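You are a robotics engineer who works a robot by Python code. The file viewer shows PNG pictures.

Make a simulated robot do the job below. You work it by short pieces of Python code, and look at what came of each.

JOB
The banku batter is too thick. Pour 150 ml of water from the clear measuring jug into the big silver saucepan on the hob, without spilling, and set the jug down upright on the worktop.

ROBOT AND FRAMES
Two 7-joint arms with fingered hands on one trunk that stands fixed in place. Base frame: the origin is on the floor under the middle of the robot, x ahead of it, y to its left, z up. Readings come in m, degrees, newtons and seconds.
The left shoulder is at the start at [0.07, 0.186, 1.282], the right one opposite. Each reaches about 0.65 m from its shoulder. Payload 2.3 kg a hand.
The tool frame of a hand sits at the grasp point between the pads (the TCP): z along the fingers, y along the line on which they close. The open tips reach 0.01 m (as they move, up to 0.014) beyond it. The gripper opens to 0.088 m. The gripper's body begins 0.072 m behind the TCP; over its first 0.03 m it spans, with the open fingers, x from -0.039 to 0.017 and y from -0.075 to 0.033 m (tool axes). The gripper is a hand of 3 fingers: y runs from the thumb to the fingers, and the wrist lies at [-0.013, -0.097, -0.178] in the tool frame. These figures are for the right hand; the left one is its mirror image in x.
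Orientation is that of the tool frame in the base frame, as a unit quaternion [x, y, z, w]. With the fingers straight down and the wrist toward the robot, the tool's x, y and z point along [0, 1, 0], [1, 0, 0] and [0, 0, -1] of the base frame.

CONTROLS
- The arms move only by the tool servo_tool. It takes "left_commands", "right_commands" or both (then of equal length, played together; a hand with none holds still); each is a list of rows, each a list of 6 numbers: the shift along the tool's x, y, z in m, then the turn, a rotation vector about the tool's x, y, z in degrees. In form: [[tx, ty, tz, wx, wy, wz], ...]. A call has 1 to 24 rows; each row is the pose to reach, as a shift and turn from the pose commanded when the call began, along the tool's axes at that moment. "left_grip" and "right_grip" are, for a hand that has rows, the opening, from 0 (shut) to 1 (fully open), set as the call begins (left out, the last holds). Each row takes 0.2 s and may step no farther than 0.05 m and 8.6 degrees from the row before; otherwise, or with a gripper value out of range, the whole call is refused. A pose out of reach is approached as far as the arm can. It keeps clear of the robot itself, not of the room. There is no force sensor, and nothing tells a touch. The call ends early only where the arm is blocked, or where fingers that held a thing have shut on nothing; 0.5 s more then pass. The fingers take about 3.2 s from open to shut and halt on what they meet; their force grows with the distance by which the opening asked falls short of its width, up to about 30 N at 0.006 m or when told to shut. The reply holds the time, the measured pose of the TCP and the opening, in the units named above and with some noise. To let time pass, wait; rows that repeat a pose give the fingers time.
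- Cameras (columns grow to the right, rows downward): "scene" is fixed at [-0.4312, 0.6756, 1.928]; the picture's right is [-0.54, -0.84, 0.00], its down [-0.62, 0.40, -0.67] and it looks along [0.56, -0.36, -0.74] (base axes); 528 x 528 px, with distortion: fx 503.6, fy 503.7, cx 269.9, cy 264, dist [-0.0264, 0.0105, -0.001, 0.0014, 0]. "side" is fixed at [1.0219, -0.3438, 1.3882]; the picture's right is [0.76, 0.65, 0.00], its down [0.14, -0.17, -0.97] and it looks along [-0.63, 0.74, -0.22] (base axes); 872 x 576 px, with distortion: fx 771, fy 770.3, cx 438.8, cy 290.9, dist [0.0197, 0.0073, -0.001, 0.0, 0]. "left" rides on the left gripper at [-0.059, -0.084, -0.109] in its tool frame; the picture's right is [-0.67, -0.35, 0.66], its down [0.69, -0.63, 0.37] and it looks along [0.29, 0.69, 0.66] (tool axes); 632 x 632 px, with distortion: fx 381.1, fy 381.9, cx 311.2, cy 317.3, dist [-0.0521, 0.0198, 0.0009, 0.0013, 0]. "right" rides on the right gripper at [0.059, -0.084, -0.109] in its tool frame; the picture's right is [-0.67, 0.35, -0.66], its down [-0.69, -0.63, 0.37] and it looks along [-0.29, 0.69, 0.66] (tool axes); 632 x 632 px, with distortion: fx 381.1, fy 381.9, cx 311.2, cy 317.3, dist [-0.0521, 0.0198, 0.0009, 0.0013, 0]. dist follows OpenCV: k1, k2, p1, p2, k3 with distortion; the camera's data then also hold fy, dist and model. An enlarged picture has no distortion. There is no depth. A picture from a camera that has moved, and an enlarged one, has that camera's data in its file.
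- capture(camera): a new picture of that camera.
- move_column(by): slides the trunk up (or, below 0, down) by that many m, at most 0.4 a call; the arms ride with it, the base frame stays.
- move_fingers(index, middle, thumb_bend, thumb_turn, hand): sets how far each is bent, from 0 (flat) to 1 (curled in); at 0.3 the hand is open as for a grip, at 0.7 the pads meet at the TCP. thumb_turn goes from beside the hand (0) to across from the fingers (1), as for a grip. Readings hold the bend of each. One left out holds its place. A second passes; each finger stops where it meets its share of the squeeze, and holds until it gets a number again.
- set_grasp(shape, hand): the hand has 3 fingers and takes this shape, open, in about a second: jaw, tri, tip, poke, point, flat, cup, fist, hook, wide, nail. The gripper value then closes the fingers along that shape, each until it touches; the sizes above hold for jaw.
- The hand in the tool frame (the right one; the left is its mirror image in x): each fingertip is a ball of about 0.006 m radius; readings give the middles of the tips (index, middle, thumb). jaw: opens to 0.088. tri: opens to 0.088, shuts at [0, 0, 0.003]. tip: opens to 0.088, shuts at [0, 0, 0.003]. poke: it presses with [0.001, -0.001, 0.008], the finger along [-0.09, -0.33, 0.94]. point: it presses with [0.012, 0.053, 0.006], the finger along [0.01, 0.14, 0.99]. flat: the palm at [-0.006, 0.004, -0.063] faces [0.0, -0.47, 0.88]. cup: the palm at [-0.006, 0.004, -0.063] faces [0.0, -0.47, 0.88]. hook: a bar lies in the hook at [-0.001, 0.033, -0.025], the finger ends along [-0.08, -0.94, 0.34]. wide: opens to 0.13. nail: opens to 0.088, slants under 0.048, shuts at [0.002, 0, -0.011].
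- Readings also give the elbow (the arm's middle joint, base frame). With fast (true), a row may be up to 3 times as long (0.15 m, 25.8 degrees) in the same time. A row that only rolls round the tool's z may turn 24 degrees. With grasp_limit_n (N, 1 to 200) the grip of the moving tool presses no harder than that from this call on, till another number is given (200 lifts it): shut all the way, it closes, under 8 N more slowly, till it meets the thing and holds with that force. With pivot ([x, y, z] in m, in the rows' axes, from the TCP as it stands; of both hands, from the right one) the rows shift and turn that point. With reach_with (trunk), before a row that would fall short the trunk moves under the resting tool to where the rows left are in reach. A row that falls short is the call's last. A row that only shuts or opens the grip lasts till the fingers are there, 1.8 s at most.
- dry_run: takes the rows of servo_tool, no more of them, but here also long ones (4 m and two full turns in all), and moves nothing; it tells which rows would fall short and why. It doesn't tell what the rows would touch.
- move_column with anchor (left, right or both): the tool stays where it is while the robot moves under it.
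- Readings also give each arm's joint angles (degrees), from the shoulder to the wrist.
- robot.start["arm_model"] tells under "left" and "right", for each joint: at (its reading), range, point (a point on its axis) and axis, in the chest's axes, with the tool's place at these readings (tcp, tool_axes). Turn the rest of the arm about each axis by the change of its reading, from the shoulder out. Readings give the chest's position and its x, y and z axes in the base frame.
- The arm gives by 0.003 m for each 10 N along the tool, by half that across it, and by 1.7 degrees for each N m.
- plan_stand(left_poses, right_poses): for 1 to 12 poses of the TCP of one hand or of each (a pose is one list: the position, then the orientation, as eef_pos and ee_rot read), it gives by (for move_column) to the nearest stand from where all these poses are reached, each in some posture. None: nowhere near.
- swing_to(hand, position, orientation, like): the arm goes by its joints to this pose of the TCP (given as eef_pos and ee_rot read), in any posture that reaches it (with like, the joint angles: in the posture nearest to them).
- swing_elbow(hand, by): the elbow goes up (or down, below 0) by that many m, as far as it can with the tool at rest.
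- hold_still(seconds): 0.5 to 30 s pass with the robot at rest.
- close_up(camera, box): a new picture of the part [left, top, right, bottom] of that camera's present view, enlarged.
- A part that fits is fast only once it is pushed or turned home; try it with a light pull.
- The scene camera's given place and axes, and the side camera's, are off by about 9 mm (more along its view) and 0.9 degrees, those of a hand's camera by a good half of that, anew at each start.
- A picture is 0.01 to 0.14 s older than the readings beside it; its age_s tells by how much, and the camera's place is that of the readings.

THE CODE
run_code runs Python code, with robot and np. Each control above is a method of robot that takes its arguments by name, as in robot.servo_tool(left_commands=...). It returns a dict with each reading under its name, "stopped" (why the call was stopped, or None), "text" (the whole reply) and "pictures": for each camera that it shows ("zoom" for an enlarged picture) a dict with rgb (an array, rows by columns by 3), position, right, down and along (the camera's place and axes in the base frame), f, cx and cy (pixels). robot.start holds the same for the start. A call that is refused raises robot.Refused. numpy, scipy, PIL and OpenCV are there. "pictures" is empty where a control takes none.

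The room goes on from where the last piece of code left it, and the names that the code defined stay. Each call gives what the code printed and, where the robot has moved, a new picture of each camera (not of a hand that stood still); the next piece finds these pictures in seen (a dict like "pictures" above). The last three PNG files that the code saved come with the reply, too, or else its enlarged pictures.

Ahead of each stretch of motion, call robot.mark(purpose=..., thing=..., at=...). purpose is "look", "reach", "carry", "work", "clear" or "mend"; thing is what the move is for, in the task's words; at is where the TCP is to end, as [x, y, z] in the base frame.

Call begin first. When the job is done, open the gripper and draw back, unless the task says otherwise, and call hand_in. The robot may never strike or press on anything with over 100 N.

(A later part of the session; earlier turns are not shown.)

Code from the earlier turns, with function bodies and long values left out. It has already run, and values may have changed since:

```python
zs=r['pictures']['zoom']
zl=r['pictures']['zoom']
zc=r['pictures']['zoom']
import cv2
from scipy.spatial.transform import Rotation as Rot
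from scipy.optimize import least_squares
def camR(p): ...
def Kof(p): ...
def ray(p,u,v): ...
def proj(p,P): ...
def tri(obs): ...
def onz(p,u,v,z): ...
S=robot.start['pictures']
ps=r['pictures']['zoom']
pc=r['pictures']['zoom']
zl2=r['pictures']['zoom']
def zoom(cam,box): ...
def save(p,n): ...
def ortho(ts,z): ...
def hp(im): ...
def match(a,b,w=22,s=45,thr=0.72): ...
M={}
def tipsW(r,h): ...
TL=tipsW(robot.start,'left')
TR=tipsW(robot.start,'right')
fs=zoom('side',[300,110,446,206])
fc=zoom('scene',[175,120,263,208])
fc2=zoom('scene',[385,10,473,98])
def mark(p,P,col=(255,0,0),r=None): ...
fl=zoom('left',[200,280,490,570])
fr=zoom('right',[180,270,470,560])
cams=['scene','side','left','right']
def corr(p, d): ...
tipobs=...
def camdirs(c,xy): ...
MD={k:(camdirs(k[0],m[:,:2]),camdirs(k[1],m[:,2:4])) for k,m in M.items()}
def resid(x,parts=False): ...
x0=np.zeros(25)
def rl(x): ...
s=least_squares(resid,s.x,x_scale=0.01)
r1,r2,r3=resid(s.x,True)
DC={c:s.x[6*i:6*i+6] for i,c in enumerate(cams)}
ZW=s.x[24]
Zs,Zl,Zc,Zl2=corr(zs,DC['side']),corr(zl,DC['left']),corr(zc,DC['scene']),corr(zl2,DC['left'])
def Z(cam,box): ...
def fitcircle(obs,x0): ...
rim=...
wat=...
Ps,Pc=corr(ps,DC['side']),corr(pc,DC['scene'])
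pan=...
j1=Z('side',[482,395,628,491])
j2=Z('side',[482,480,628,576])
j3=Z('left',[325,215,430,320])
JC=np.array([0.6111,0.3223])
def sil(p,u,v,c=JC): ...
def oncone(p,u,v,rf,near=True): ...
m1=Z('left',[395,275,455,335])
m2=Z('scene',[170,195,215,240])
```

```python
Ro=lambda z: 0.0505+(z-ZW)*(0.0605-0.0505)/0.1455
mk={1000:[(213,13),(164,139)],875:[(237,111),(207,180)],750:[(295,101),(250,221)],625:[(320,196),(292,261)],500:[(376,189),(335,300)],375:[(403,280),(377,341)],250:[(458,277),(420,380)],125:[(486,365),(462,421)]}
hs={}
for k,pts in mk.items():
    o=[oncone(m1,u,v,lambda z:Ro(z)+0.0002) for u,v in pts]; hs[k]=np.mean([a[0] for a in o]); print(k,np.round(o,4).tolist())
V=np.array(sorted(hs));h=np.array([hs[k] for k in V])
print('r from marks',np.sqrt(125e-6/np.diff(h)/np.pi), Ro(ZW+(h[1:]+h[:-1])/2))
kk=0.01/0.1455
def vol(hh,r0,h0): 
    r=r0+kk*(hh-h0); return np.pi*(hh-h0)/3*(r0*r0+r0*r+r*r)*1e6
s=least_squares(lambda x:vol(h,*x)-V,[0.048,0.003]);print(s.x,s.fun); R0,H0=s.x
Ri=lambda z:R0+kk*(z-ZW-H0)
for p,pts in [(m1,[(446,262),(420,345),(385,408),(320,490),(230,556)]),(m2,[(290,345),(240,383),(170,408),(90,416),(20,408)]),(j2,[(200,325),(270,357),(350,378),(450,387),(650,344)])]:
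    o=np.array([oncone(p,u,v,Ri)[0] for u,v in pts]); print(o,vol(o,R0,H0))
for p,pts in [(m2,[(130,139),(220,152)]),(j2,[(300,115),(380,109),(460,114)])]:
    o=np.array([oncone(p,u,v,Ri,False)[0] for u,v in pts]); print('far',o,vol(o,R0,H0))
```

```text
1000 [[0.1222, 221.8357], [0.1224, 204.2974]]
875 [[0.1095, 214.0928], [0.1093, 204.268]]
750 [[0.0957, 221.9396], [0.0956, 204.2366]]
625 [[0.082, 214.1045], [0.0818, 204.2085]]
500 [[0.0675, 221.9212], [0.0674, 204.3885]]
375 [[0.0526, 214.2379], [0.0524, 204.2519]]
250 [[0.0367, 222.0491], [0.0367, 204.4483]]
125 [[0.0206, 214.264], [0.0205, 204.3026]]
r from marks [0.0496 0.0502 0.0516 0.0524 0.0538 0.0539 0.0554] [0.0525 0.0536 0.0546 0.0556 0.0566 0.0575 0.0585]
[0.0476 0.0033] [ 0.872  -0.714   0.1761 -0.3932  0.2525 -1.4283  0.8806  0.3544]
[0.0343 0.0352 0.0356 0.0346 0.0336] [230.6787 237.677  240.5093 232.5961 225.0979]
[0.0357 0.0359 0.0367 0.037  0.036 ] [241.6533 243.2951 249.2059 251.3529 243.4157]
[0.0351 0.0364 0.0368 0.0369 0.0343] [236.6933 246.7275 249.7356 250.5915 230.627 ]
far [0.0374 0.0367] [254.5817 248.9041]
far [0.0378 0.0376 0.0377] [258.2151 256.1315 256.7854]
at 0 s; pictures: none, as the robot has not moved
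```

```python
from scipy.optimize import brentq
HJ=0.1455
def vtilt(th,s0,h0):
    # volume below the horizontal plane through (s0,h0) of the jug frame; th tilt toward the spout
    hh=np.linspace(H0,HJ,600); r=R0+kk*(hh-H0); t=np.radians(th)
    smin=s0+(hh-h0)/np.tan(t); c=np.clip(smin/r,-1,1)
    A=r*r*(np.arccos(c)-c*np.sqrt(1-c*c)); return np.trapezoid(A,hh)*1e6 if hasattr(np,'trapezoid') else np.trapz(A,hh)*1e6
for th in range(56,86,2): print(th,[round(vtilt(th,*q)) for q in [(0.0575,HJ),(0.0694,HJ),(0.055,0.11)]])
AM=robot.start['arm_model']['left']
q_at=np.array(AM['at']);PT=np.array(AM['point']);AX=np.array(AM['axis']);AX/=np.linalg.norm(AX,axis=1)[:,None];RG=np.array(AM['range'])
def fk(q,chest):
    Rm=np.eye(3);t=np.zeros(3);pts=[]
    for i in range(7):
        pts.append(Rm@PT[i]+t+chest)
        Ri_=Rot.from_rotvec(AX[i]*np.radians(q[i]-q_at[i])).as_matrix()
        t=t+Rm@(PT[i]-Ri_@PT[i]);Rm=Rm@Ri_
    return Rm@np.array(AM['tcp'])+t+chest,Rm@np.array(AM['tool_axes']).T,np.array(pts)
CH0=np.array(robot.start['chest position'])
def ik(p,Rm,q0,chest,w=0.0003):
    def f(q):
        a,b,_=fk(q,chest); return np.r_[(a-p)*10,Rot.from_matrix(Rm.T@b).as_rotvec()*2,(q-q0)*w]
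    s=least_squares(f,np.clip(q0,RG[:,0]+2.01,RG[:,1]-2.01),bounds=(RG[:,0]+2,RG[:,1]-2))
    return s.x,np.linalg.norm(s.fun[:3])/10,np.degrees(np.linalg.norm(s.fun[3:6])/2)
def handR(head,pitch=0):
    hd,pt=np.radians([head,pitch]); z=np.array([np.cos(hd)*np.cos(pt),np.sin(hd)*np.cos(pt),-np.sin(pt)]); y=np.array([-np.sin(hd),np.cos(hd),0]); return np.c_[np.cross(y,z),y,z]
print(fk(q_at,CH0))
rng=np.random.default_rng(0)
for head in (5,15,25):
  for dz in (-0.1,-0.2):
    print('head',head,'dz',dz)
    ch=CH0+[0,0,dz]; p=np.r_[JC,0.97]
    for k in range(5):
        q0=q_at if k==0 else rng.uniform(RG[:,0],RG[:,1])*0.6
        q,e,er=ik(p,handR(head),q0,ch)
        if e<0.003 or k==0: print(k,np.round(q),round(e,4),round(er,1),fk(q,ch)[2][3])
```

```text
56 [474, 340, 248]
58 [428, 295, 222]
60 [384, 253, 197]
62 [340, 213, 173]
64 [299, 176, 151]
66 [259, 142, 130]
68 [221, 110, 111]
70 [186, 82, 92]
72 [152, 57, 75]
74 [121, 36, 60]
76 [92, 19, 45]
78 [66, 7, 32]
80 [43, 1, 21]
82 [23, 0, 12]
84 [8, 0, 4]
(array([0.3046, 0.3317, 1.3245]), array([[-0.0002,  1.    ,  0.0053],
       [ 1.    ,  0.0002, -0.0014],
       [-0.0014,  0.0053, -1.    ]]), array([[0.0692, 0.1311, 1.2823],
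       [0.0692, 0.1848, 1.2823],
       [0.0974, 0.1638, 1.3412],
       [0.1687, 0.1364, 1.4838],
       [0.1881, 0.2022, 1.5035],
       [0.2068, 0.3446, 1.5018],
       [0.2401, 0.3446, 1.458 ]]))
head 5 dz -0.1
0 [73.  9. 19. 31. 31. 61. 56.] 0.0002 0.0 [0.2803 0.2113 1.0951]
2 [ 50.  15. 128.  31. -56.  55.  26.] 0.0001 0.0 [0.2506 0.2272 1.0476]
3 [  73.   -1.  -18.   31. -116.  -53. -116.] 0.0 0.0 [0.2814 0.1873 1.0938]
4 [67. 15. 54. 31.  2. 64. 45.] 0.0 0.0 [0.2722 0.2278 1.0833]
head 5 dz -0.2
0 [103.   7.   4.  66.  41.  64.  62.] 0.0001 0.0 [0.2959 0.2098 1.1112]
1 [ 73.  35.  86.  66. -12.  75.  18.] 0.0 0.0 [0.2608 0.2978 1.0242]
2 [ 55.  31. 122.  66. -32.  69.   2.] 0.0 0.0 [0.2451 0.2871 0.9752]
3 [  91.  -21.  -49.   66. -103.  -36.  -96.] 0.0 0.0 [0.2894 0.1192 1.0729]
4 [  93.  -20.  -46.   66. -105.  -37.  -97.] 0.0 0.0 [0.2905 0.1228 1.0772]
head 15 dz -0.1
0 [65.  4. 38. 13. 29. 61. 39.] 0.0076 1.7 [0.2699 0.1861 1.0701]
head 15 dz -0.2
0 [96.  8. 19. 53. 45. 72. 46.] 0.0001 0.0 [0.2976 0.2109 1.086 ]
1 [74. 25. 86. 53. -8. 82. 17.] 0.0 0.0 [0.2776 0.2607 1.0219]
3 [94. 13. 31. 53. 35. 76. 41.] 0.0 0.0 [0.2953 0.2265 1.078 ]
head 25 dz -0.1
0 [67.  2. 42. 12. 33. 68. 33.] 0.0207 5.1 [0.2728 0.1769 1.0758]
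head 25 dz -0.2
0 [82.  4. 40. 24. 39. 76. 27.] 0.0003 0.1 [0.294  0.1863 1.034 ]
1 [  75.   -4.  -11.    4.  -88.  -67. -160.] 0.0004 0.1 [0.2846 0.1745 1.0026]
2 [74. -1. 83.  4. -1. 69. 18.] 0.0004 0.1 [0.2874 0.1563 1.0155]
3 [  72.   -2.  133.    4.  130.  -68. -164.] 0.0004 0.1 [0.2911 0.1602 1.0273]
4 [ 71.   7. 104.  22. -21.  77.  14.] 0.0 0.0 [0.2882 0.191  1.0124]
at 0 s; pictures: none, as the robot has not moved
```

```python
from scipy.spatial.transform import Slerp
def jugR(head,tilt):
    # columns: spout dir s, tilt axis t, jug axis a
    return (Rot.from_euler('z',head,degrees=True)*Rot.from_euler('y',tilt,degrees=True)).as_matrix()
LIP=np.array([0.0704,0,HJ]); PANC=np.array([0.2191,0.5431]);PANZ=1.0883;PANR=0.1215
def simulate(head,dz,ph,q0=q_at,pitch=3):
    ch=CH0+[0,0,dz]
    Rg=handR(head,pitch); pg=np.r_[JC,ZW+0.07]
    J0=jugR(135,0); o0=np.r_[JC,ZW]
    Rrel=J0.T@Rg; prel=J0.T@(pg-o0)
    def tool(o,J): return o+J@prel,J@Rrel
    lip=np.r_[PANC-0.02*jugR(ph,0)[:2,0],1.14]
    keys=[(np.array(robot.start['left_eef_pos'])+[0,0,dz],Rot.from_quat(robot.start['left_ee_rot']).as_matrix()),(pg-0.09*Rg[:,2]+[0,0,0.01],Rg),(pg,Rg),tool(o0+[-0.04,0.01,0.2],jugR(140,0)),tool(np.r_[lip[:2]-0.14*jugR(ph,0)[:2,0],1.12],jugR(ph,20)),tool(lip-jugR(ph,72)@LIP,jugR(ph,72))]
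    q=q0.copy()
    for (a,Ra),(b,Rb) in zip(keys[:-1],keys[1:]):
        sl=Slerp([0,1],Rot.from_matrix([Ra,Rb])); em=0
        for u in np.linspace(0,1,11)[1:]:
            q,e,er=ik(a+(b-a)*u,sl(u).as_matrix(),q,ch); em=max(em,e)
        pts=fk(q,ch)[2]
        print(np.round(b,3),np.round(q),round(em,4),'elbow',np.round(pts[3],3),'wrist',np.round(pts[5],3))
    return keys
for head,dz,ph in [(10,-0.16,170),(10,-0.16,185),(15,-0.18,175)]:
    print(head,dz,ph); keys=simulate(head,dz,ph)
print(robot.plan_stand(left_poses=[list(map(float,np.r_[p,Rot.from_matrix(Rm).as_quat()])) for p,Rm in keys[1:]])['text'])
def rows_from(p0,R0_,poses):
    return [list(map(float,np.r_[R0_.T@(p-p0),np.degrees(Rot.from_matrix(R0_.T@Rm).as_rotvec())])) for p,Rm in poses]
p0=np.array(robot.start['left_eef_pos']);Rs=Rot.from_quat(robot.start['left_ee_rot']).as_matrix()
d=robot.dry_run(left_commands=rows_from(p0,Rs,keys)); print(d)
Sc={c:corr(S[c],DC[c]) for c in cams}
print('bowl',fitcircle([(Sc['left'],[(286,232),(305,185),(345,154),(385,160),(385,195),(300,262)]),(Sc['scene'],[(107,160),(125,139),(155,132),(189,150),(175,173),(135,182)]),(Sc['side'],[(638,535),(665,500),(740,488),(830,502)])],[0.82,0.3,1.0,0.12]))
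print('edge',[onz(Sc['scene'],u,v,ZW) for u,v in [(200,490),(270,290),(320,130)]])
print('knobs',[onz(Sc['left'],u,v,ZW+0.035) for u,v in [(518,470),(437,452)]],'trivet',onz(Sc['left'],511,210,ZW+0.018))
```

```text
10 -0.16 170
[0.523 0.307 0.997] [111. -19. -17.  99.  61.  62.  89.] 0.0 elbow [0.282 0.118 1.18 ] wrist [0.364 0.18  0.994]
[0.611 0.322 0.982] [ 95.  -7. -18.  57.  69.  52.  62.] 0.0 elbow [0.298 0.162 1.121] wrist [0.452 0.196 0.979]
[0.571 0.332 1.182] [137. -12. -17.  83.  79.  43.  44.] 0.0 elbow [0.239 0.143 1.271] wrist [0.424 0.193 1.179]
[0.353 0.519 1.186] [152.   2. -37. 116.  62.  52.  82.] 0.0 elbow [0.191 0.208 1.316] wrist [0.298 0.325 1.175]
[0.331 0.523 1.184] [158.  15. -29. 118.  53.  65. 131.] 0.0 elbow [0.168 0.255 1.318] wrist [0.292 0.326 1.161]
10 -0.16 185
[0.523 0.307 0.997] [111. -19. -17.  99.  61.  62.  89.] 0.0 elbow [0.282 0.118 1.18 ] wrist [0.364 0.18  0.994]
[0.611 0.322 0.982] [ 95.  -7. -18.  57.  69.  52.  62.] 0.0 elbow [0.298 0.162 1.121] wrist [0.452 0.196 0.979]
[0.571 0.332 1.182] [137. -12. -17.  83.  79.  43.  44.] 0.0 elbow [0.239 0.143 1.271] wrist [0.424 0.193 1.179]
[0.355 0.555 1.186] [141.   6. -37.  94.  87.  56.  63.] 0.0 elbow [0.225 0.224 1.287] wrist [0.352 0.352 1.175]
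[0.332 0.553 1.184] [141.   8. -35.  97.  80.  57. 121.] 0.0 elbow [0.224 0.231 1.286] wrist [0.346 0.352 1.161]
15 -0.18 175
[0.524 0.299 0.997] [115. -18. -12.  97.  69.  63.  78.] 0.0 elbow [0.276 0.118 1.176] wrist [0.377 0.159 0.994]
[0.611 0.322 0.982] [ 97.  -7. -14.  54.  75.  56.  52.] 0.0 elbow [0.298 0.163 1.11 ] wrist [0.464 0.183 0.979]
[0.571 0.332 1.182] [137.  -8. -10.  76.  85.  52.  31.] 0.0 elbow [0.24  0.156 1.254] wrist [0.437 0.18  1.179]
[0.355 0.531 1.186] [152.   5. -33. 103.  81.  57.  61.] 0.0 elbow [0.192 0.219 1.294] wrist [0.333 0.33  1.181]
[0.332 0.533 1.184] [158.  11. -29. 108.  71.  58. 116.] 0.0 elbow [0.169 0.24  1.302] wrist [0.316 0.331 1.178]
by: -0.2
{'stopped': None, 'text': 'left hand would fall short: row 3, 4 (row 3: the arm is stretched; short by 0.064 m and 0.0 degrees; another posture of the arm reaches the last pose; with reach_with the robot looks for a place from which the rows are in reach)\nleft fingertips at the last pose, as now bent (base frame): [[0.317, 0.561, 1.146], [0.33, 0.56, 1.141], [0.343, 0.508, 1.225]]', 'left hand would fall short': 'row 3, 4 (row 3: the arm is stretched; short by 0.064 m and 0.0 degrees; another posture of the arm reaches the last pose; with reach_with the robot looks for a place from which the rows are in reach)', 'left fingertips at the last pose, as now bent (base frame)': [[0.317, 0.561, 1.146], [0.33, 0.56, 1.141], [0.343, 0.508, 1.225]], 'pictures': {}}
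bowl (array([0.8591, 0.3066, 1.0108, 0.1268]), array([-2.7,  4.2, -0.3,  0. , -2.6, -0.9, -2.6, -2.1,  1.3,  0. ,  1.9,  4.5, -1.8, -0.1, -0.7,  2. ]))
edge [array([-0.0809,  0.6125,  0.9123]), array([0.2754, 0.2271, 0.9123]), array([ 0.814 , -0.3243,  0.9123])]
knobs [array([0.3302, 0.3484, 0.9473]), array([0.3991, 0.417 , 0.9473])] trivet [0.6193 0.1179 0.9303]
at 0 s; pictures: scene, side
```

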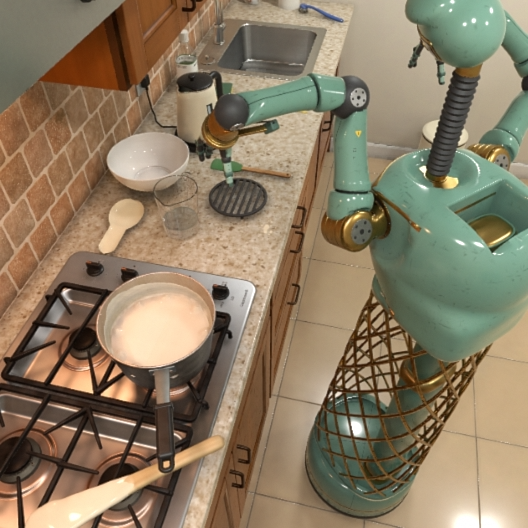

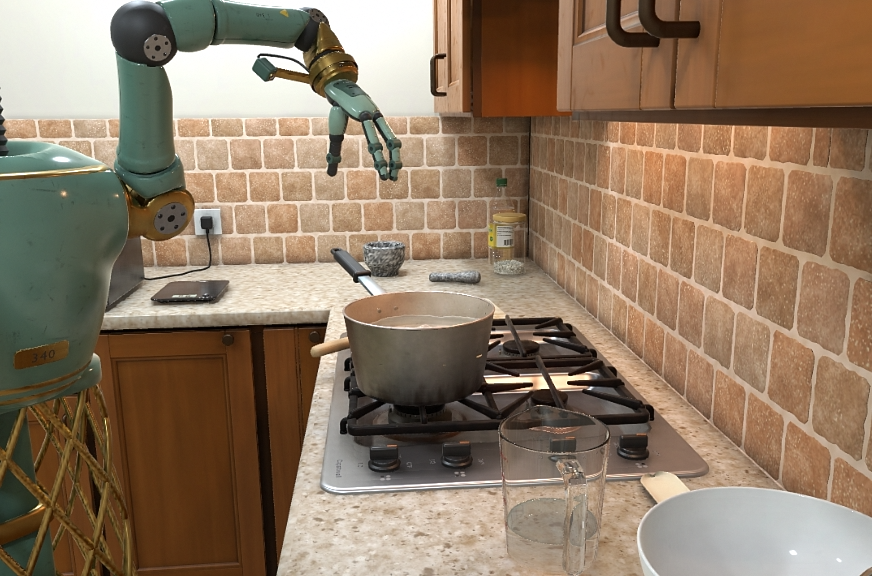

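```python
robot.mark(purpose='reach',thing='clear measuring jug',at=[0.611,0.322,0.982])
r=robot.set_grasp(shape='wide',hand='left')
r=robot.move_column(by=-0.18); print(r['text']); last=r
TL2=tipsW(r,'left')
c=proj(Sc['side'],TL2).mean(0); w1=Z('side',[c[0]-90,c[1]-90,c[0]+90,c[1]+29]); save(mark(w1,TL2,r=0.006),'a.png')
c=proj(Sc['scene'],TL2).mean(0); w2=Z('scene',[c[0]-44,c[1]-55,c[0]+44,c[1]+33]); save(mark(w2,TL2,r=0.006),'b.png')
```

```text
t: 3.8
left_eef_pos: [0.3102, 0.3316, 1.1435]
left_ee_rot: [0.707, 0.707, 0.0, -0.002]
left_gripper_width: 0.1293
left_shape: wide
left_bend: [0.13, 0.15, 0.0, 1.0]
left_fingertips: [[-0.0053, 0.0705, -0.0121], [0.0093, 0.0708, -0.0107], [0.0, -0.071, -0.0131]]
left_joint angles: [154.3, -18.0, -82.7, 105.0, -115.4, 85.0, 95.8]
left_elbow: [0.1692, 0.1368, 1.3001]
right_eef_pos: [0.3454, -0.2574, 1.1726]
right_ee_rot: [0.707, 0.707, 0.0, -0.001]
right_gripper_width: 0.0875
right_shape: jaw
right_bend: [0.3, 0.3, 0.3, 0.97]
right_fingertips: [[0.0046, 0.0492, 0.0014], [-0.0094, 0.0503, 0.003], [-0.0008, -0.0502, 0.0007]]
right_joint angles: [153.1, 63.3, 79.1, 101.5, 103.9, 99.8, -141.6]
right_elbow: [0.1303, -0.3804, 1.2117]
trunk travel left (down, up): [-0.66, 0.18]
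chest position: [0.0028, -0.0005, 1.1024]
chest axes: [[1.0, 0.0, -0.0029], [0.0, 1.0, 0.0008], [0.0029, -0.0008, 1.0]]
at 4 s; pictures: scene, right, left, side, a.png, b.png
```

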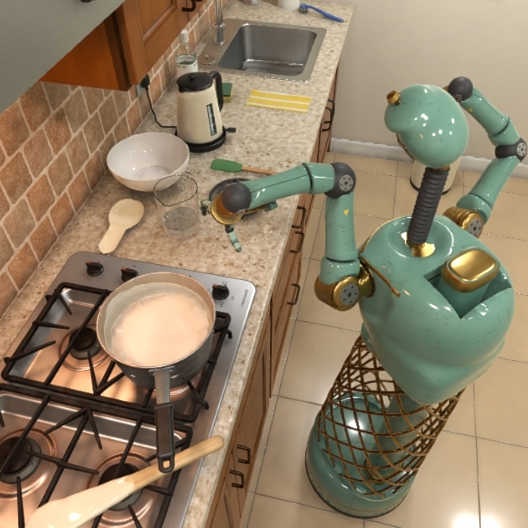

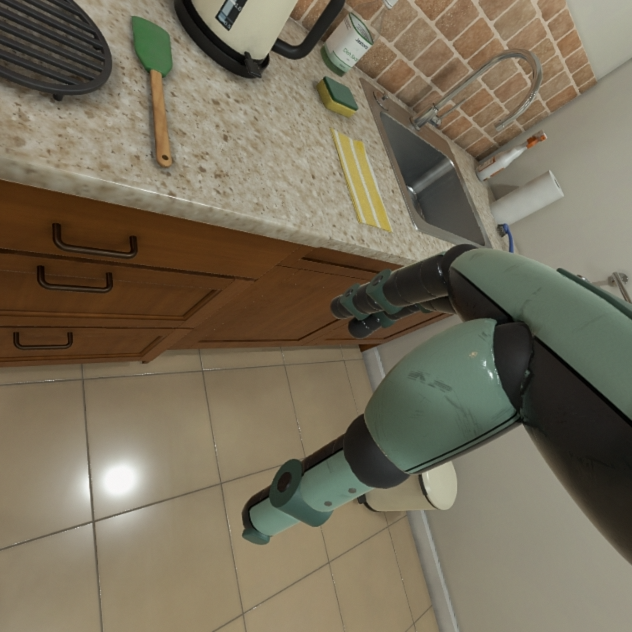

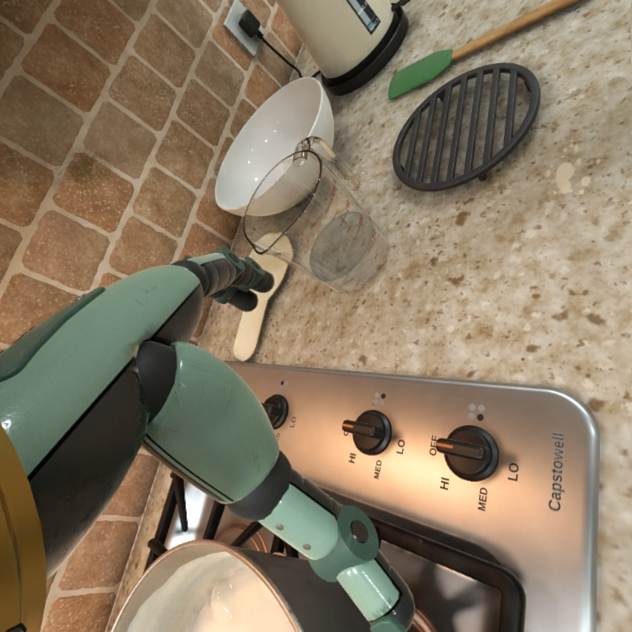

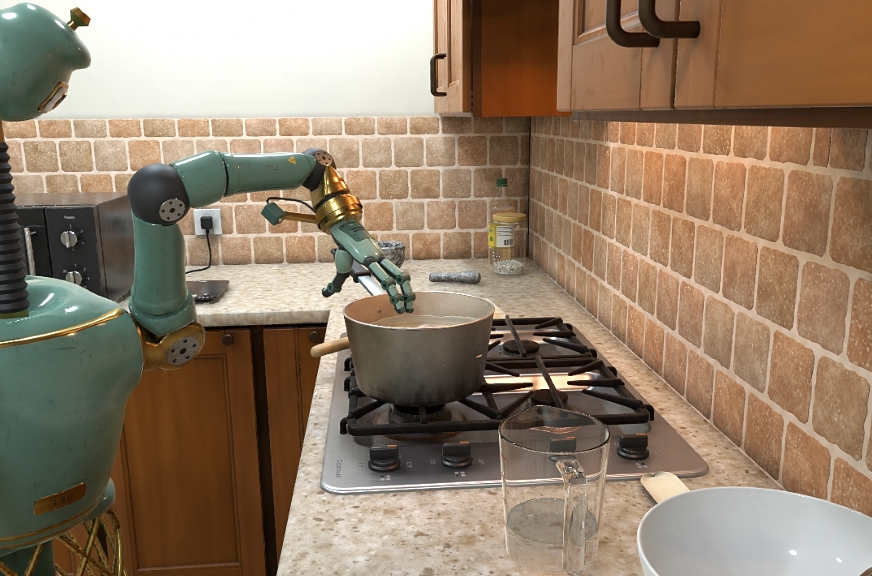

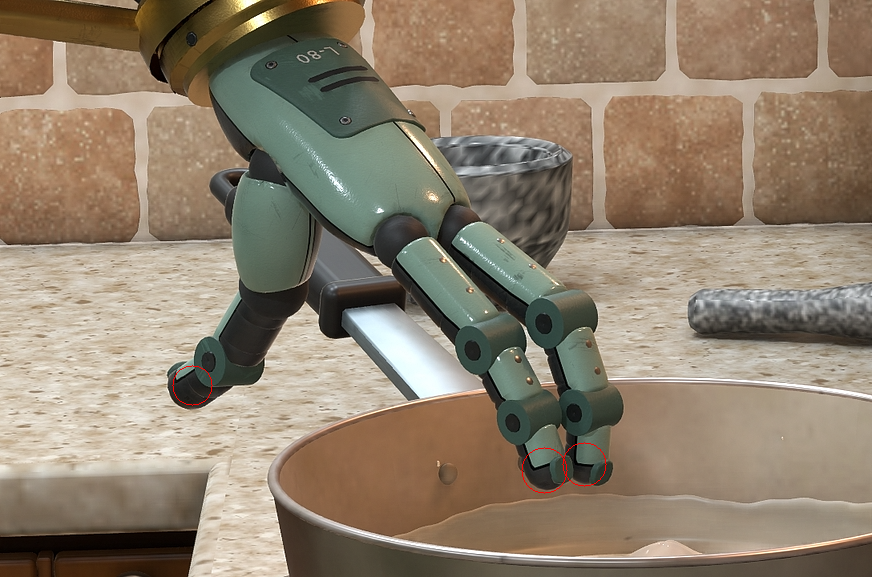

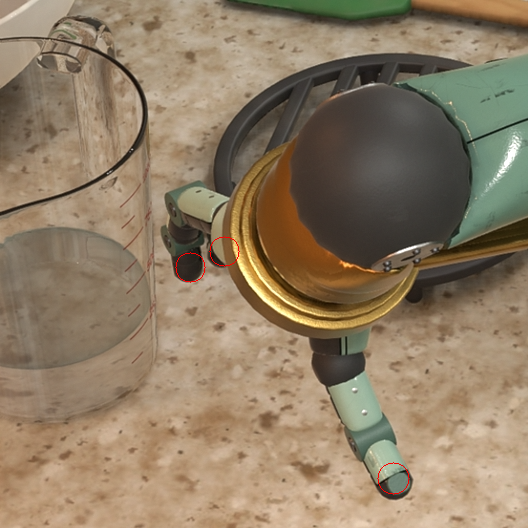

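```python
def toolpose(r): return np.array(r['left_eef_pos']),Rot.from_quat(r['left_ee_rot']).as_matrix()
def ontoolx(p,u,v,x,r):
    p0,Rm=toolpose(r); o=Rm.T@(p['position']-p0); d=Rm.T@ray(p,u,v); return o+d*(x-o[0])/d[0]
def totool(X,r): p0,Rm=toolpose(r); return Rm.T@(X-p0)
L=corr(seen['left'],DC['left'])
print('wide thumb ball',totool(tri([(w1,272,293),(w2,337,361),(L,254,480)])[0],last))
print('wide thumb IP',totool(tri([(w1,228,362),(w2,371,437),(L,345,543)])[0],last))
for n,uv,x in [('cmc',(268,170),0),('ball',(272,293),0),('ip',(228,362),0),('mcp',(400,241),-0.012),('pip',(490,343),-0.009),('dip',(528,415),-0.007),('tip',(545,469),-0.0053),('m mcp',(456,226),0.011),('m pip',(561,319),0.010),('m dip',(590,409),0.0095)]: print('wide',n,ontoolx(w1,*uv,x,last))
Fs=corr(fs,DC['side'])
for n,uv,x in [('ball',(218,162),0),('ip',(201,290),0),('tip',(194,372),0),('mcp',(392,52),-0.012),('pip',(450,229),-0.009),('dip',(482,329),-0.007),('tip',(500,397),-0.005)]: print('jaw',n,ontoolx(Fs,*uv,x,robot.start))
h1=Z('left',[215,125,405,315]); save(h1,'a.png')
h2=Z('left',[270,120,376,226]); save(h2,'b.png')
```

```text
wide thumb ball [ 0.0035 -0.0386 -0.0455]
wide thumb IP [ 0.0011 -0.0569 -0.0222]
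wide cmc [ 0.     -0.036  -0.0788]
wide ball [ 0.     -0.0363 -0.0444]
wide ip [ 0.     -0.0555 -0.0221]
wide mcp [-0.012   0.0268 -0.0684]
wide pip [-0.009   0.0556 -0.0445]
wide dip [-0.007   0.0666 -0.0266]
wide tip [-0.0053  0.0706 -0.0124]
wide m mcp [ 0.011   0.0247 -0.0686]
wide m pip [ 0.01    0.0631 -0.0485]
wide m dip [ 0.0095  0.0732 -0.026 ]
jaw ball [ 0.     -0.0388 -0.0443]
jaw ip [ 0.     -0.0458 -0.0168]
jaw tip [ 0.     -0.0492  0.001 ]
jaw mcp [-0.012   0.0278 -0.0675]
jaw pip [-0.009   0.0399 -0.0322]
jaw dip [-0.007   0.0463 -0.0121]
jaw tip [-0.005   0.049   0.0017]
at 4 s; pictures: a.png, b.png
```

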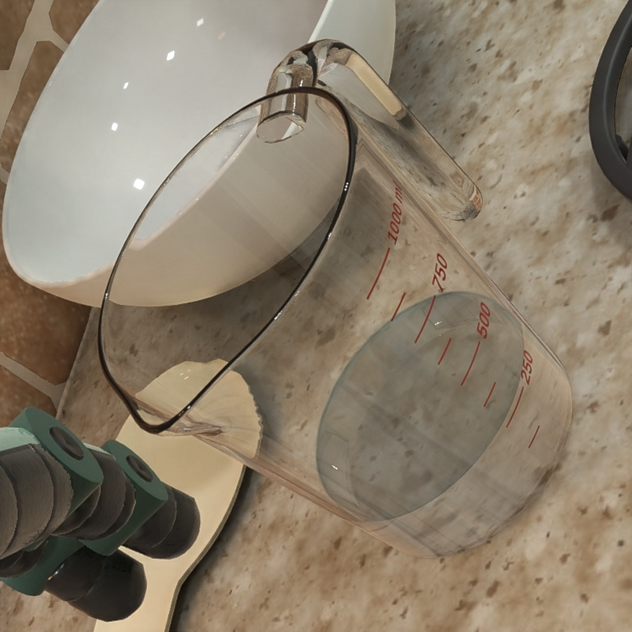

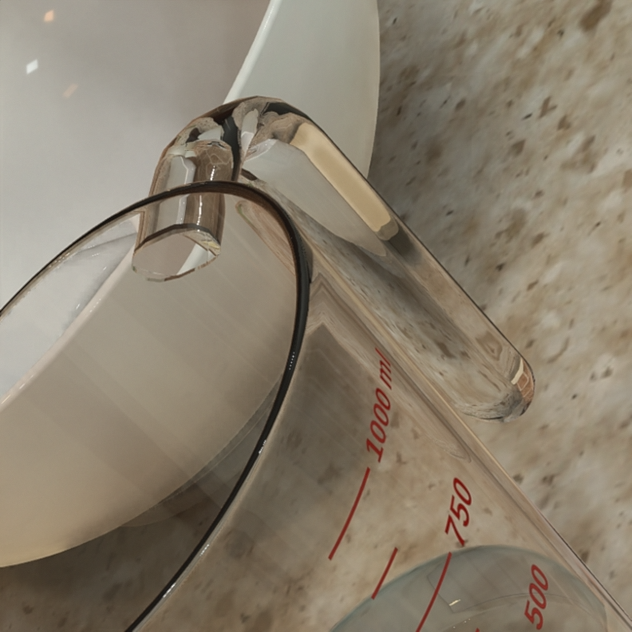

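```python
HS=np.array([[0,-.0375,-.0445,.010],[0,-.0555,-.022,.008],[0,-.071,-.013,.007],[-.012,.027,-.068,.008],[.011,.025,-.0686,.008],[-.009,.0556,-.0445,.008],[.01,.063,-.0485,.008],[-.007,.0666,-.0266,.007],[.0095,.073,-.026,.007],[-.0053,.0705,-.012,.006],[.0093,.0708,-.0107,.006],
 [0,-.037,-.062,.012],[.006,-.01,-.088,.018],[.013,-.055,-.122,.036],[.013,-.097,-.178,.032],[-.059,-.09,-.116,.022]])
def clear(p,Rm,jug=True):
    W=p+HS[:,:3]@Rm.T; r=HS[:,3]
    top=(W[:,2]-r-ZW).min()
    dj=np.hypot(np.linalg.norm(W[:,:2]-JC,axis=1)-Ro(np.minimum(W[:,2],ZW+HJ)),np.maximum(0,W[:,2]-ZW-HJ))-r
    dp=np.hypot(np.maximum(0,np.linalg.norm(W[:,:2]-PANC,axis=1)-PANR),np.maximum(0,W[:,2]-PANZ))-r
    return np.round([top,dj.min(),dp.min()],3)
def ease(n):
    u=np.arange(1,n+1)/n; return u-0.65*np.sin(2*np.pi*u)/(2*np.pi)
def bez(P,u):
    P=[np.array(p,float) for p in P]
    while len(P)>1: P=[a+(b-a)*u for a,b in zip(P[:-1],P[1:])]
    return P[0]
def steps(p0,R0_,poses):
    pp=[(p0,R0_)]+list(poses)
    return max(np.linalg.norm(b[0]-a[0]) for a,b in zip(pp[:-1],pp[1:])),max(np.degrees(Rot.from_matrix(a[1].T@b[1]).magnitude()) for a,b in zip(pp[:-1],pp[1:]))
Rg=handR(10,0); pg=np.r_[JC,ZW+0.07]-Rg@[0,0.0085,0.002]
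ppre=pg-0.045*Rg[:,2]
p0,Rs=toolpose(last)
sl=Slerp([0,1],Rot.from_matrix([Rs,Rg]))
path=[(bez([p0,p0+[0.10,0,-0.01],ppre-0.05*Rg[:,2]+[0,0,0.035],ppre],u),sl(u).as_matrix()) for u in ease(24)]
print(pg,steps(p0,Rs,path))
q=np.array(last['left_joint angles']);ch=np.array(last['chest position'])
for p,Rm in path[1::2]:
    q,e,er=ik(p,Rm,q,ch); print(np.round(p,3),clear(p,Rm),np.round(q),np.round(fk(q,ch)[2][3],3))
J0=jugR(135,0); o0=np.r_[JC,ZW]; Rrel=J0.T@Rg; prel=J0.T@(pg-o0)
def tool(o,J): return o+J@prel,J@Rrel
ph=180; lip=np.r_[PANC-0.02*jugR(ph,0)[:2,0],1.14]
print(robot.dry_run(left_commands=rows_from(p0,Rs,path[1::2]+[(pg,Rg),tool(o0+[-0.04,0.01,0.2],jugR(140,0)),tool(np.r_[lip[:2]-0.14*jugR(ph,0)[:2,0],1.12],jugR(ph,20)),tool(lip-jugR(ph,78)@LIP,jugR(ph,78))]))['text'])
```

```text
[0.6106 0.3136 0.9823] (np.float64(0.023784532647763642), np.float64(8.631404433345997))
[0.32  0.331 1.142] [0.233 0.183 0.107] [ 153.  -18.  -81.  105. -112.   83.   99.] [0.173 0.138 1.301]
[0.333 0.331 1.139] [0.226 0.173 0.109] [ 152.  -18.  -80.  107. -107.   81.  101.] [0.176 0.139 1.3  ]
[0.354 0.33  1.133] [0.214 0.159 0.115] [151. -18. -78. 111. -99.  78. 104.] [0.181 0.139 1.297]
[0.384 0.327 1.12 ] [0.194 0.137 0.117] [149. -18. -74. 117. -86.  72. 105.] [0.189 0.136 1.291]
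[0.419 0.322 1.099] [0.166 0.11  0.1  ] [144. -20. -67. 124. -64.  68. 105.] [0.207 0.13  1.277]
[0.457 0.315 1.072] [0.135 0.077 0.101] [137. -21. -55. 128. -35.  64. 103.] [0.229 0.122 1.255]
[0.492 0.31  1.044] [0.107 0.048 0.131] [130. -21. -40. 125.  -4.  60.  99.] [0.248 0.119 1.229]
[0.521 0.306 1.02 ] [0.083 0.034 0.165] [121. -21. -31. 115.  23.  58.  95.] [0.265 0.116 1.199]
[0.541 0.304 1.002] [0.054 0.029 0.193] [114. -21. -27. 104.  42.  56.  91.] [0.275 0.115 1.174]
[0.554 0.304 0.992] [0.036 0.026 0.204] [110. -20. -24.  94.  55.  56.  86.] [0.282 0.119 1.156]
[0.561 0.305 0.986] [0.027 0.025 0.209] [107. -18. -22.  87.  62.  57.  82.] [0.286 0.123 1.145]
[0.566 0.306 0.982] [0.021 0.024 0.213] [104. -17. -21.  81.  66.  58.  80.] [0.288 0.127 1.137]
every row is in reach
left fingertips at the last pose, as now bent (base frame): [[0.308, 0.568, 1.136], [0.322, 0.569, 1.133], [0.337, 0.487, 1.247]]
at 4 s; pictures: scene, side
```

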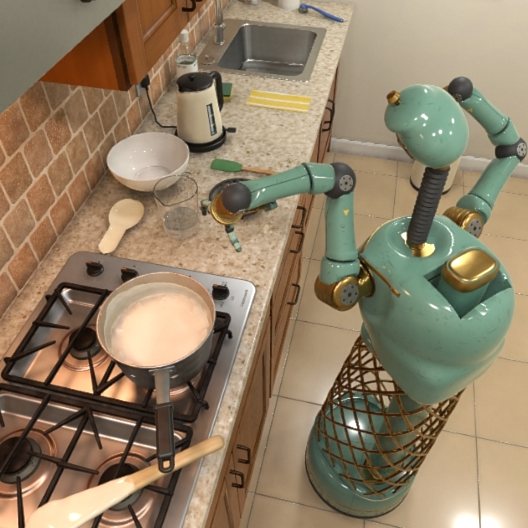

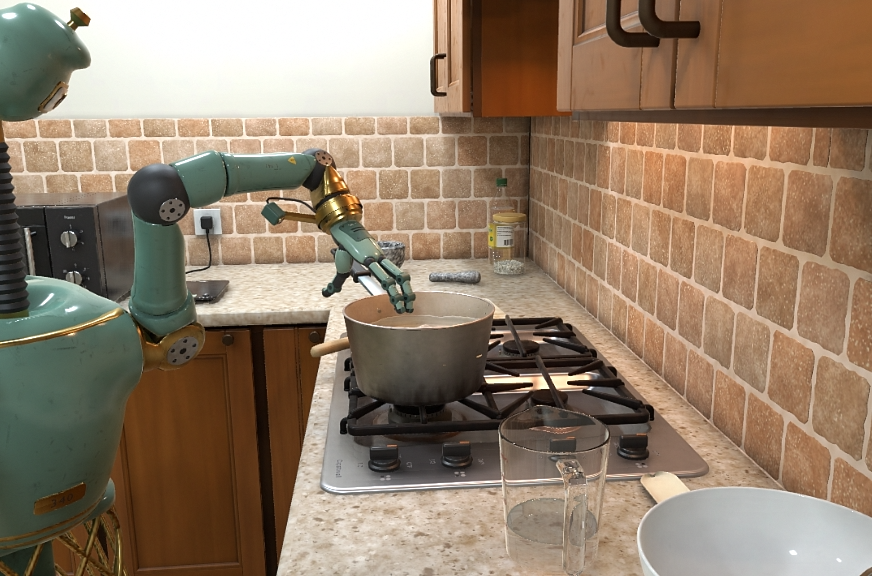

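```python
def ease(n,k=0.55):
    u=np.arange(1,n+1)/n; return u-k*np.sin(2*np.pi*u)/(2*np.pi)
ppre=pg-0.045*Rg[:,2]+0.004*Rg[:,1]+[0,0,0.003]
path=[(bez([p0,p0+[0.10,0,-0.01],ppre-0.05*Rg[:,2]+[0,0,0.035],ppre],u),sl(u).as_matrix()) for u in ease(24)]
cmd=(p0,Rs)
def go(poses,**kw):
    global cmd,last
    r=robot.servo_tool(left_commands=rows_from(*cmd,poses),**kw); last=r
    cmd=poses[-1]
    p,Rm=toolpose(r)
    print('t',r['t'],'stopped',r['stopped'],'pos',p,'err',np.round(p-cmd[0],4),np.round(np.degrees(Rot.from_matrix(Rm@cmd[1].T).as_rotvec()),2),'w',r['left_gripper_width'],'\n q',r['left_joint angles'],'elbow',r['left_elbow'],'chest',r['chest position'],'\n bend',r['left_bend'],r['left_fingertips'])
    return r
robot.mark(purpose='reach',thing='clear measuring jug',at=[float(v) for v in pg])
r=go(path)
g1=Z('side',[400,380,660,576]); save(g1,'a.png'); g2=Z('scene',[145,155,265,275]); save(g2,'b.png')
```

```text
t 9.4 stopped None pos [0.5644 0.3089 0.9853] err [-0.0012 -0.0008  0.    ] [-0.08 -0.01 -0.01] w 0.1292 
 q [108.9, -8.4, -9.7, 85.3, 56.9, 66.7, 77.7] elbow [0.2916, 0.1537, 1.1549] chest [0.0054, -0.0017, 1.102] 
 bend [0.13, 0.15, 0.0, 1.0] [[-0.0053, 0.0705, -0.0121], [0.0093, 0.0708, -0.0107], [0.0, -0.071, -0.0131]]
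at 9 s; pictures: scene, left, side, a.png, b.png
```

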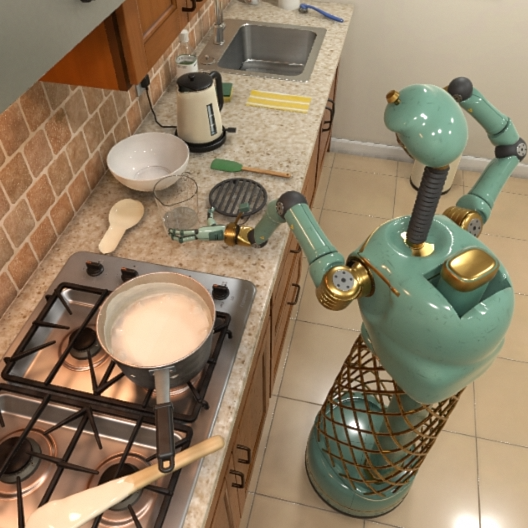

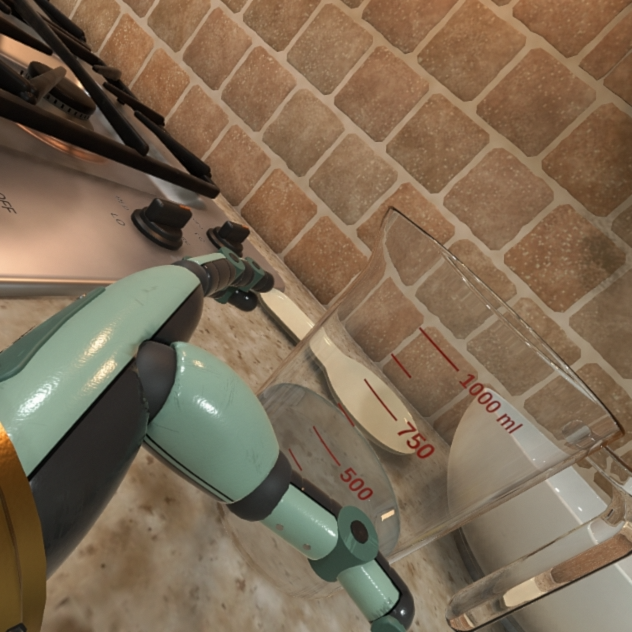

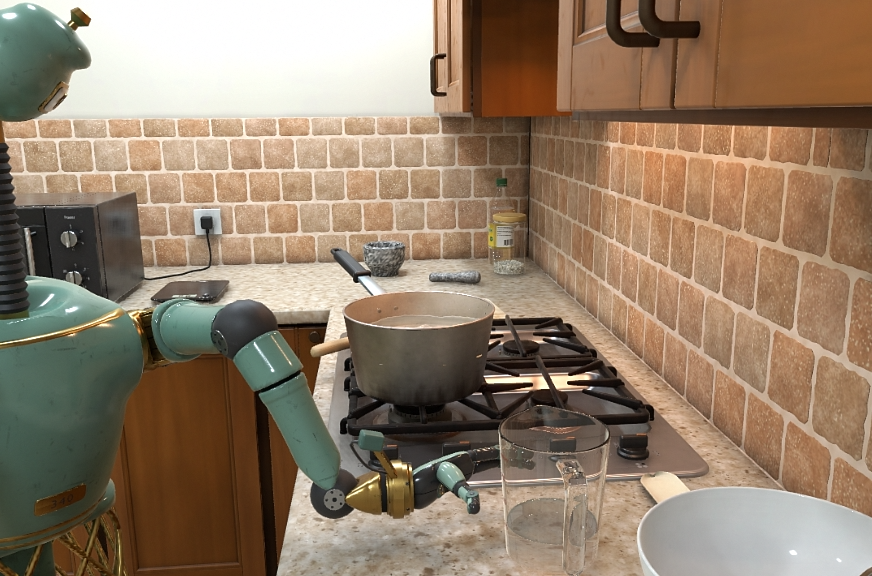

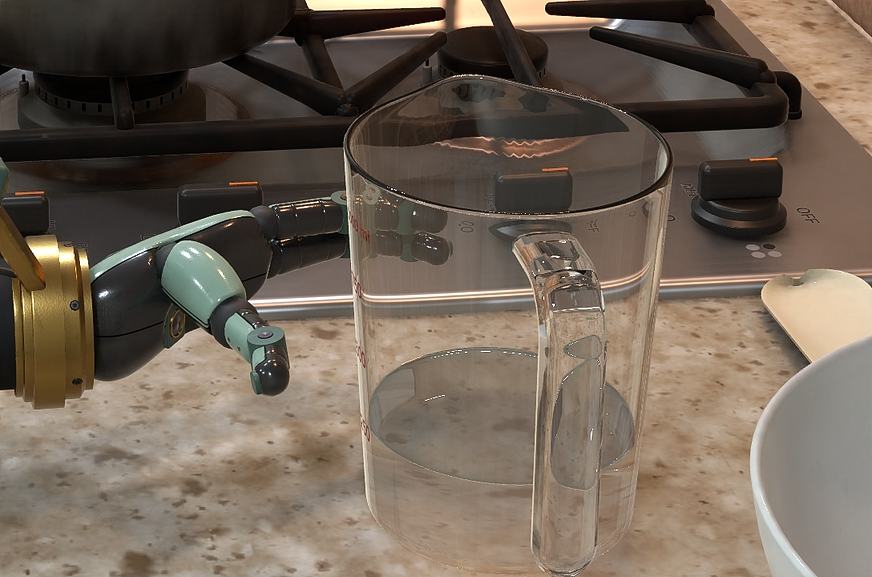

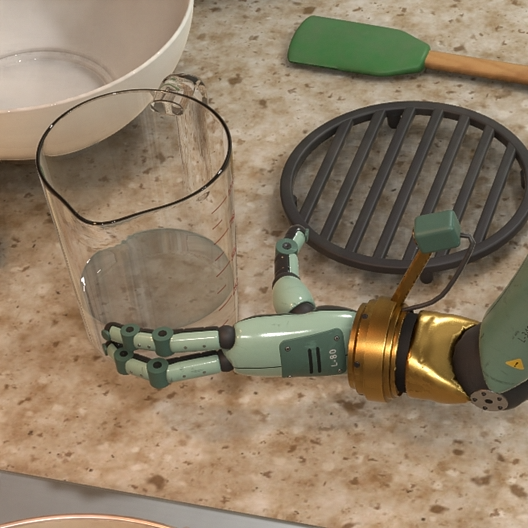

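```python
def circ(r,h,n=72): a=np.linspace(0,2*np.pi,n,endpoint=False); return np.c_[r*np.cos(a),r*np.sin(a),np.full(n,h)]
def markpts(k):
    out=[]
    for ang in ((221.9 if k%250==0 else 214.15),204.3):
        a=np.radians(ang-135); rr=Ro(ZW+hs[k])+0.0002; out.append([rr*np.cos(a),rr*np.sin(a),hs[k]])
    return np.array(out)
JM=np.vstack([circ(0.0593,HJ),circ(0.0505,0),LIP]+[markpts(k) for k in hs])
def overlay(p,o,J,extra=None):
    im=p['rgb'].copy()
    for u,v in proj(p,o+JM@J.T):
        if abs(u)<5000 and abs(v)<5000: cv2.circle(im,(int(round(u)),int(round(v))),1,(0,0,255),-1)
    if extra is not None:
        for u,v in proj(p,extra):
            if abs(u)<5000 and abs(v)<5000: cv2.circle(im,(int(round(u)),int(round(v))),1,(255,0,0),-1)
    return im
L=corr(seen['left'],DC['left']); T=tipsW(last,'left')
save(overlay(L,o0,J0,T),'a.png')
sp=Z('left',[290,180,490,380]); save(overlay(sp,o0,J0),'b.png')
save(np.hstack([mark(g1,T,r=0.006)[:528],mark(g2,T,r=0.006)]),'c.png')
```

```text
at 9 s; pictures: a.png, b.png, c.png
```

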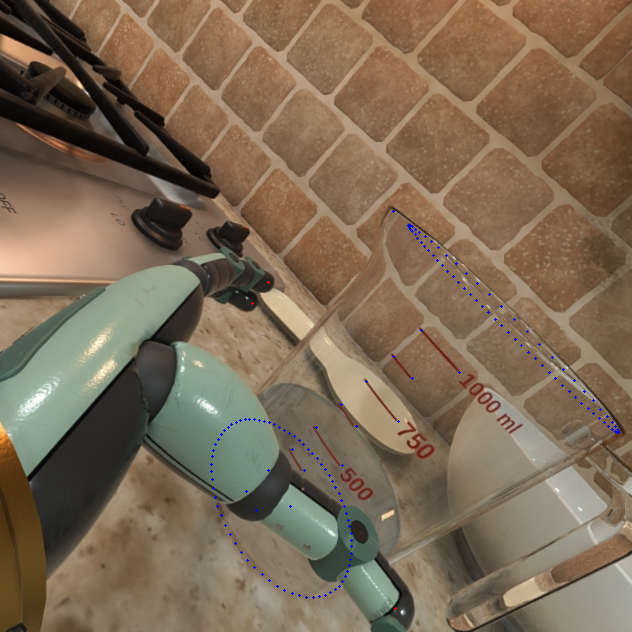

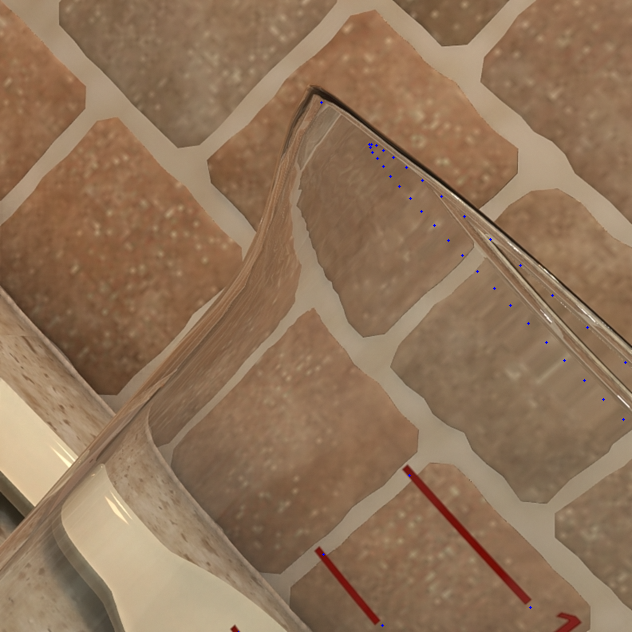

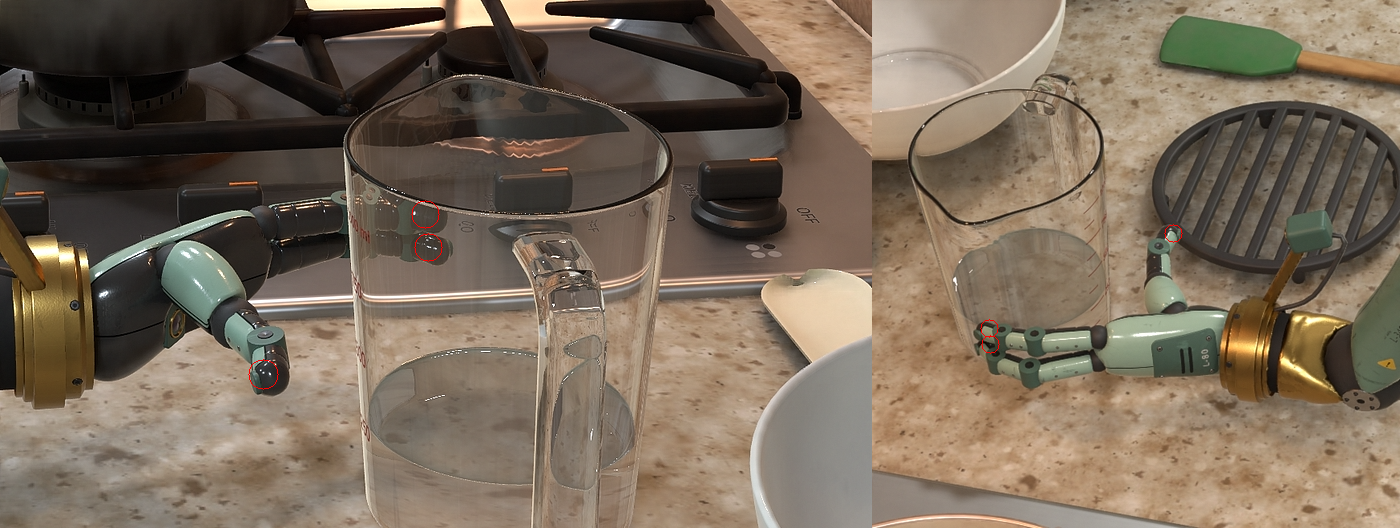

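```python
pg2=pg+[0.001,0.0006,0]
r=go([(ppre+(pg2-ppre)*u,Rg) for u in ease(7,0.8)])
T=tipsW(last,'left')
g1=Z('side',[440,390,660,576]); save(overlay(g1,o0,J0,T),'a.png'); g2=Z('scene',[145,160,235,250]); save(overlay(g2,o0,J0,T),'b.png')
```

```text
t 11.3 stopped None pos [0.6101 0.3152 0.9822] err [-0.0015  0.001  -0.0001] [-0.    0.    0.07] w 0.1293 
 q [100.6, -4.8, -9.4, 62.9, 60.5, 60.1, 64.2] elbow [0.2995, 0.1713, 1.1228] chest [0.005, -0.0015, 1.102] 
 bend [0.12, 0.15, 0.0, 1.0] [[-0.0045, 0.0707, -0.0118], [0.0093, 0.0708, -0.0107], [0.0, -0.071, -0.0131]]
at 11 s; pictures: scene, left, side, a.png, b.png
```

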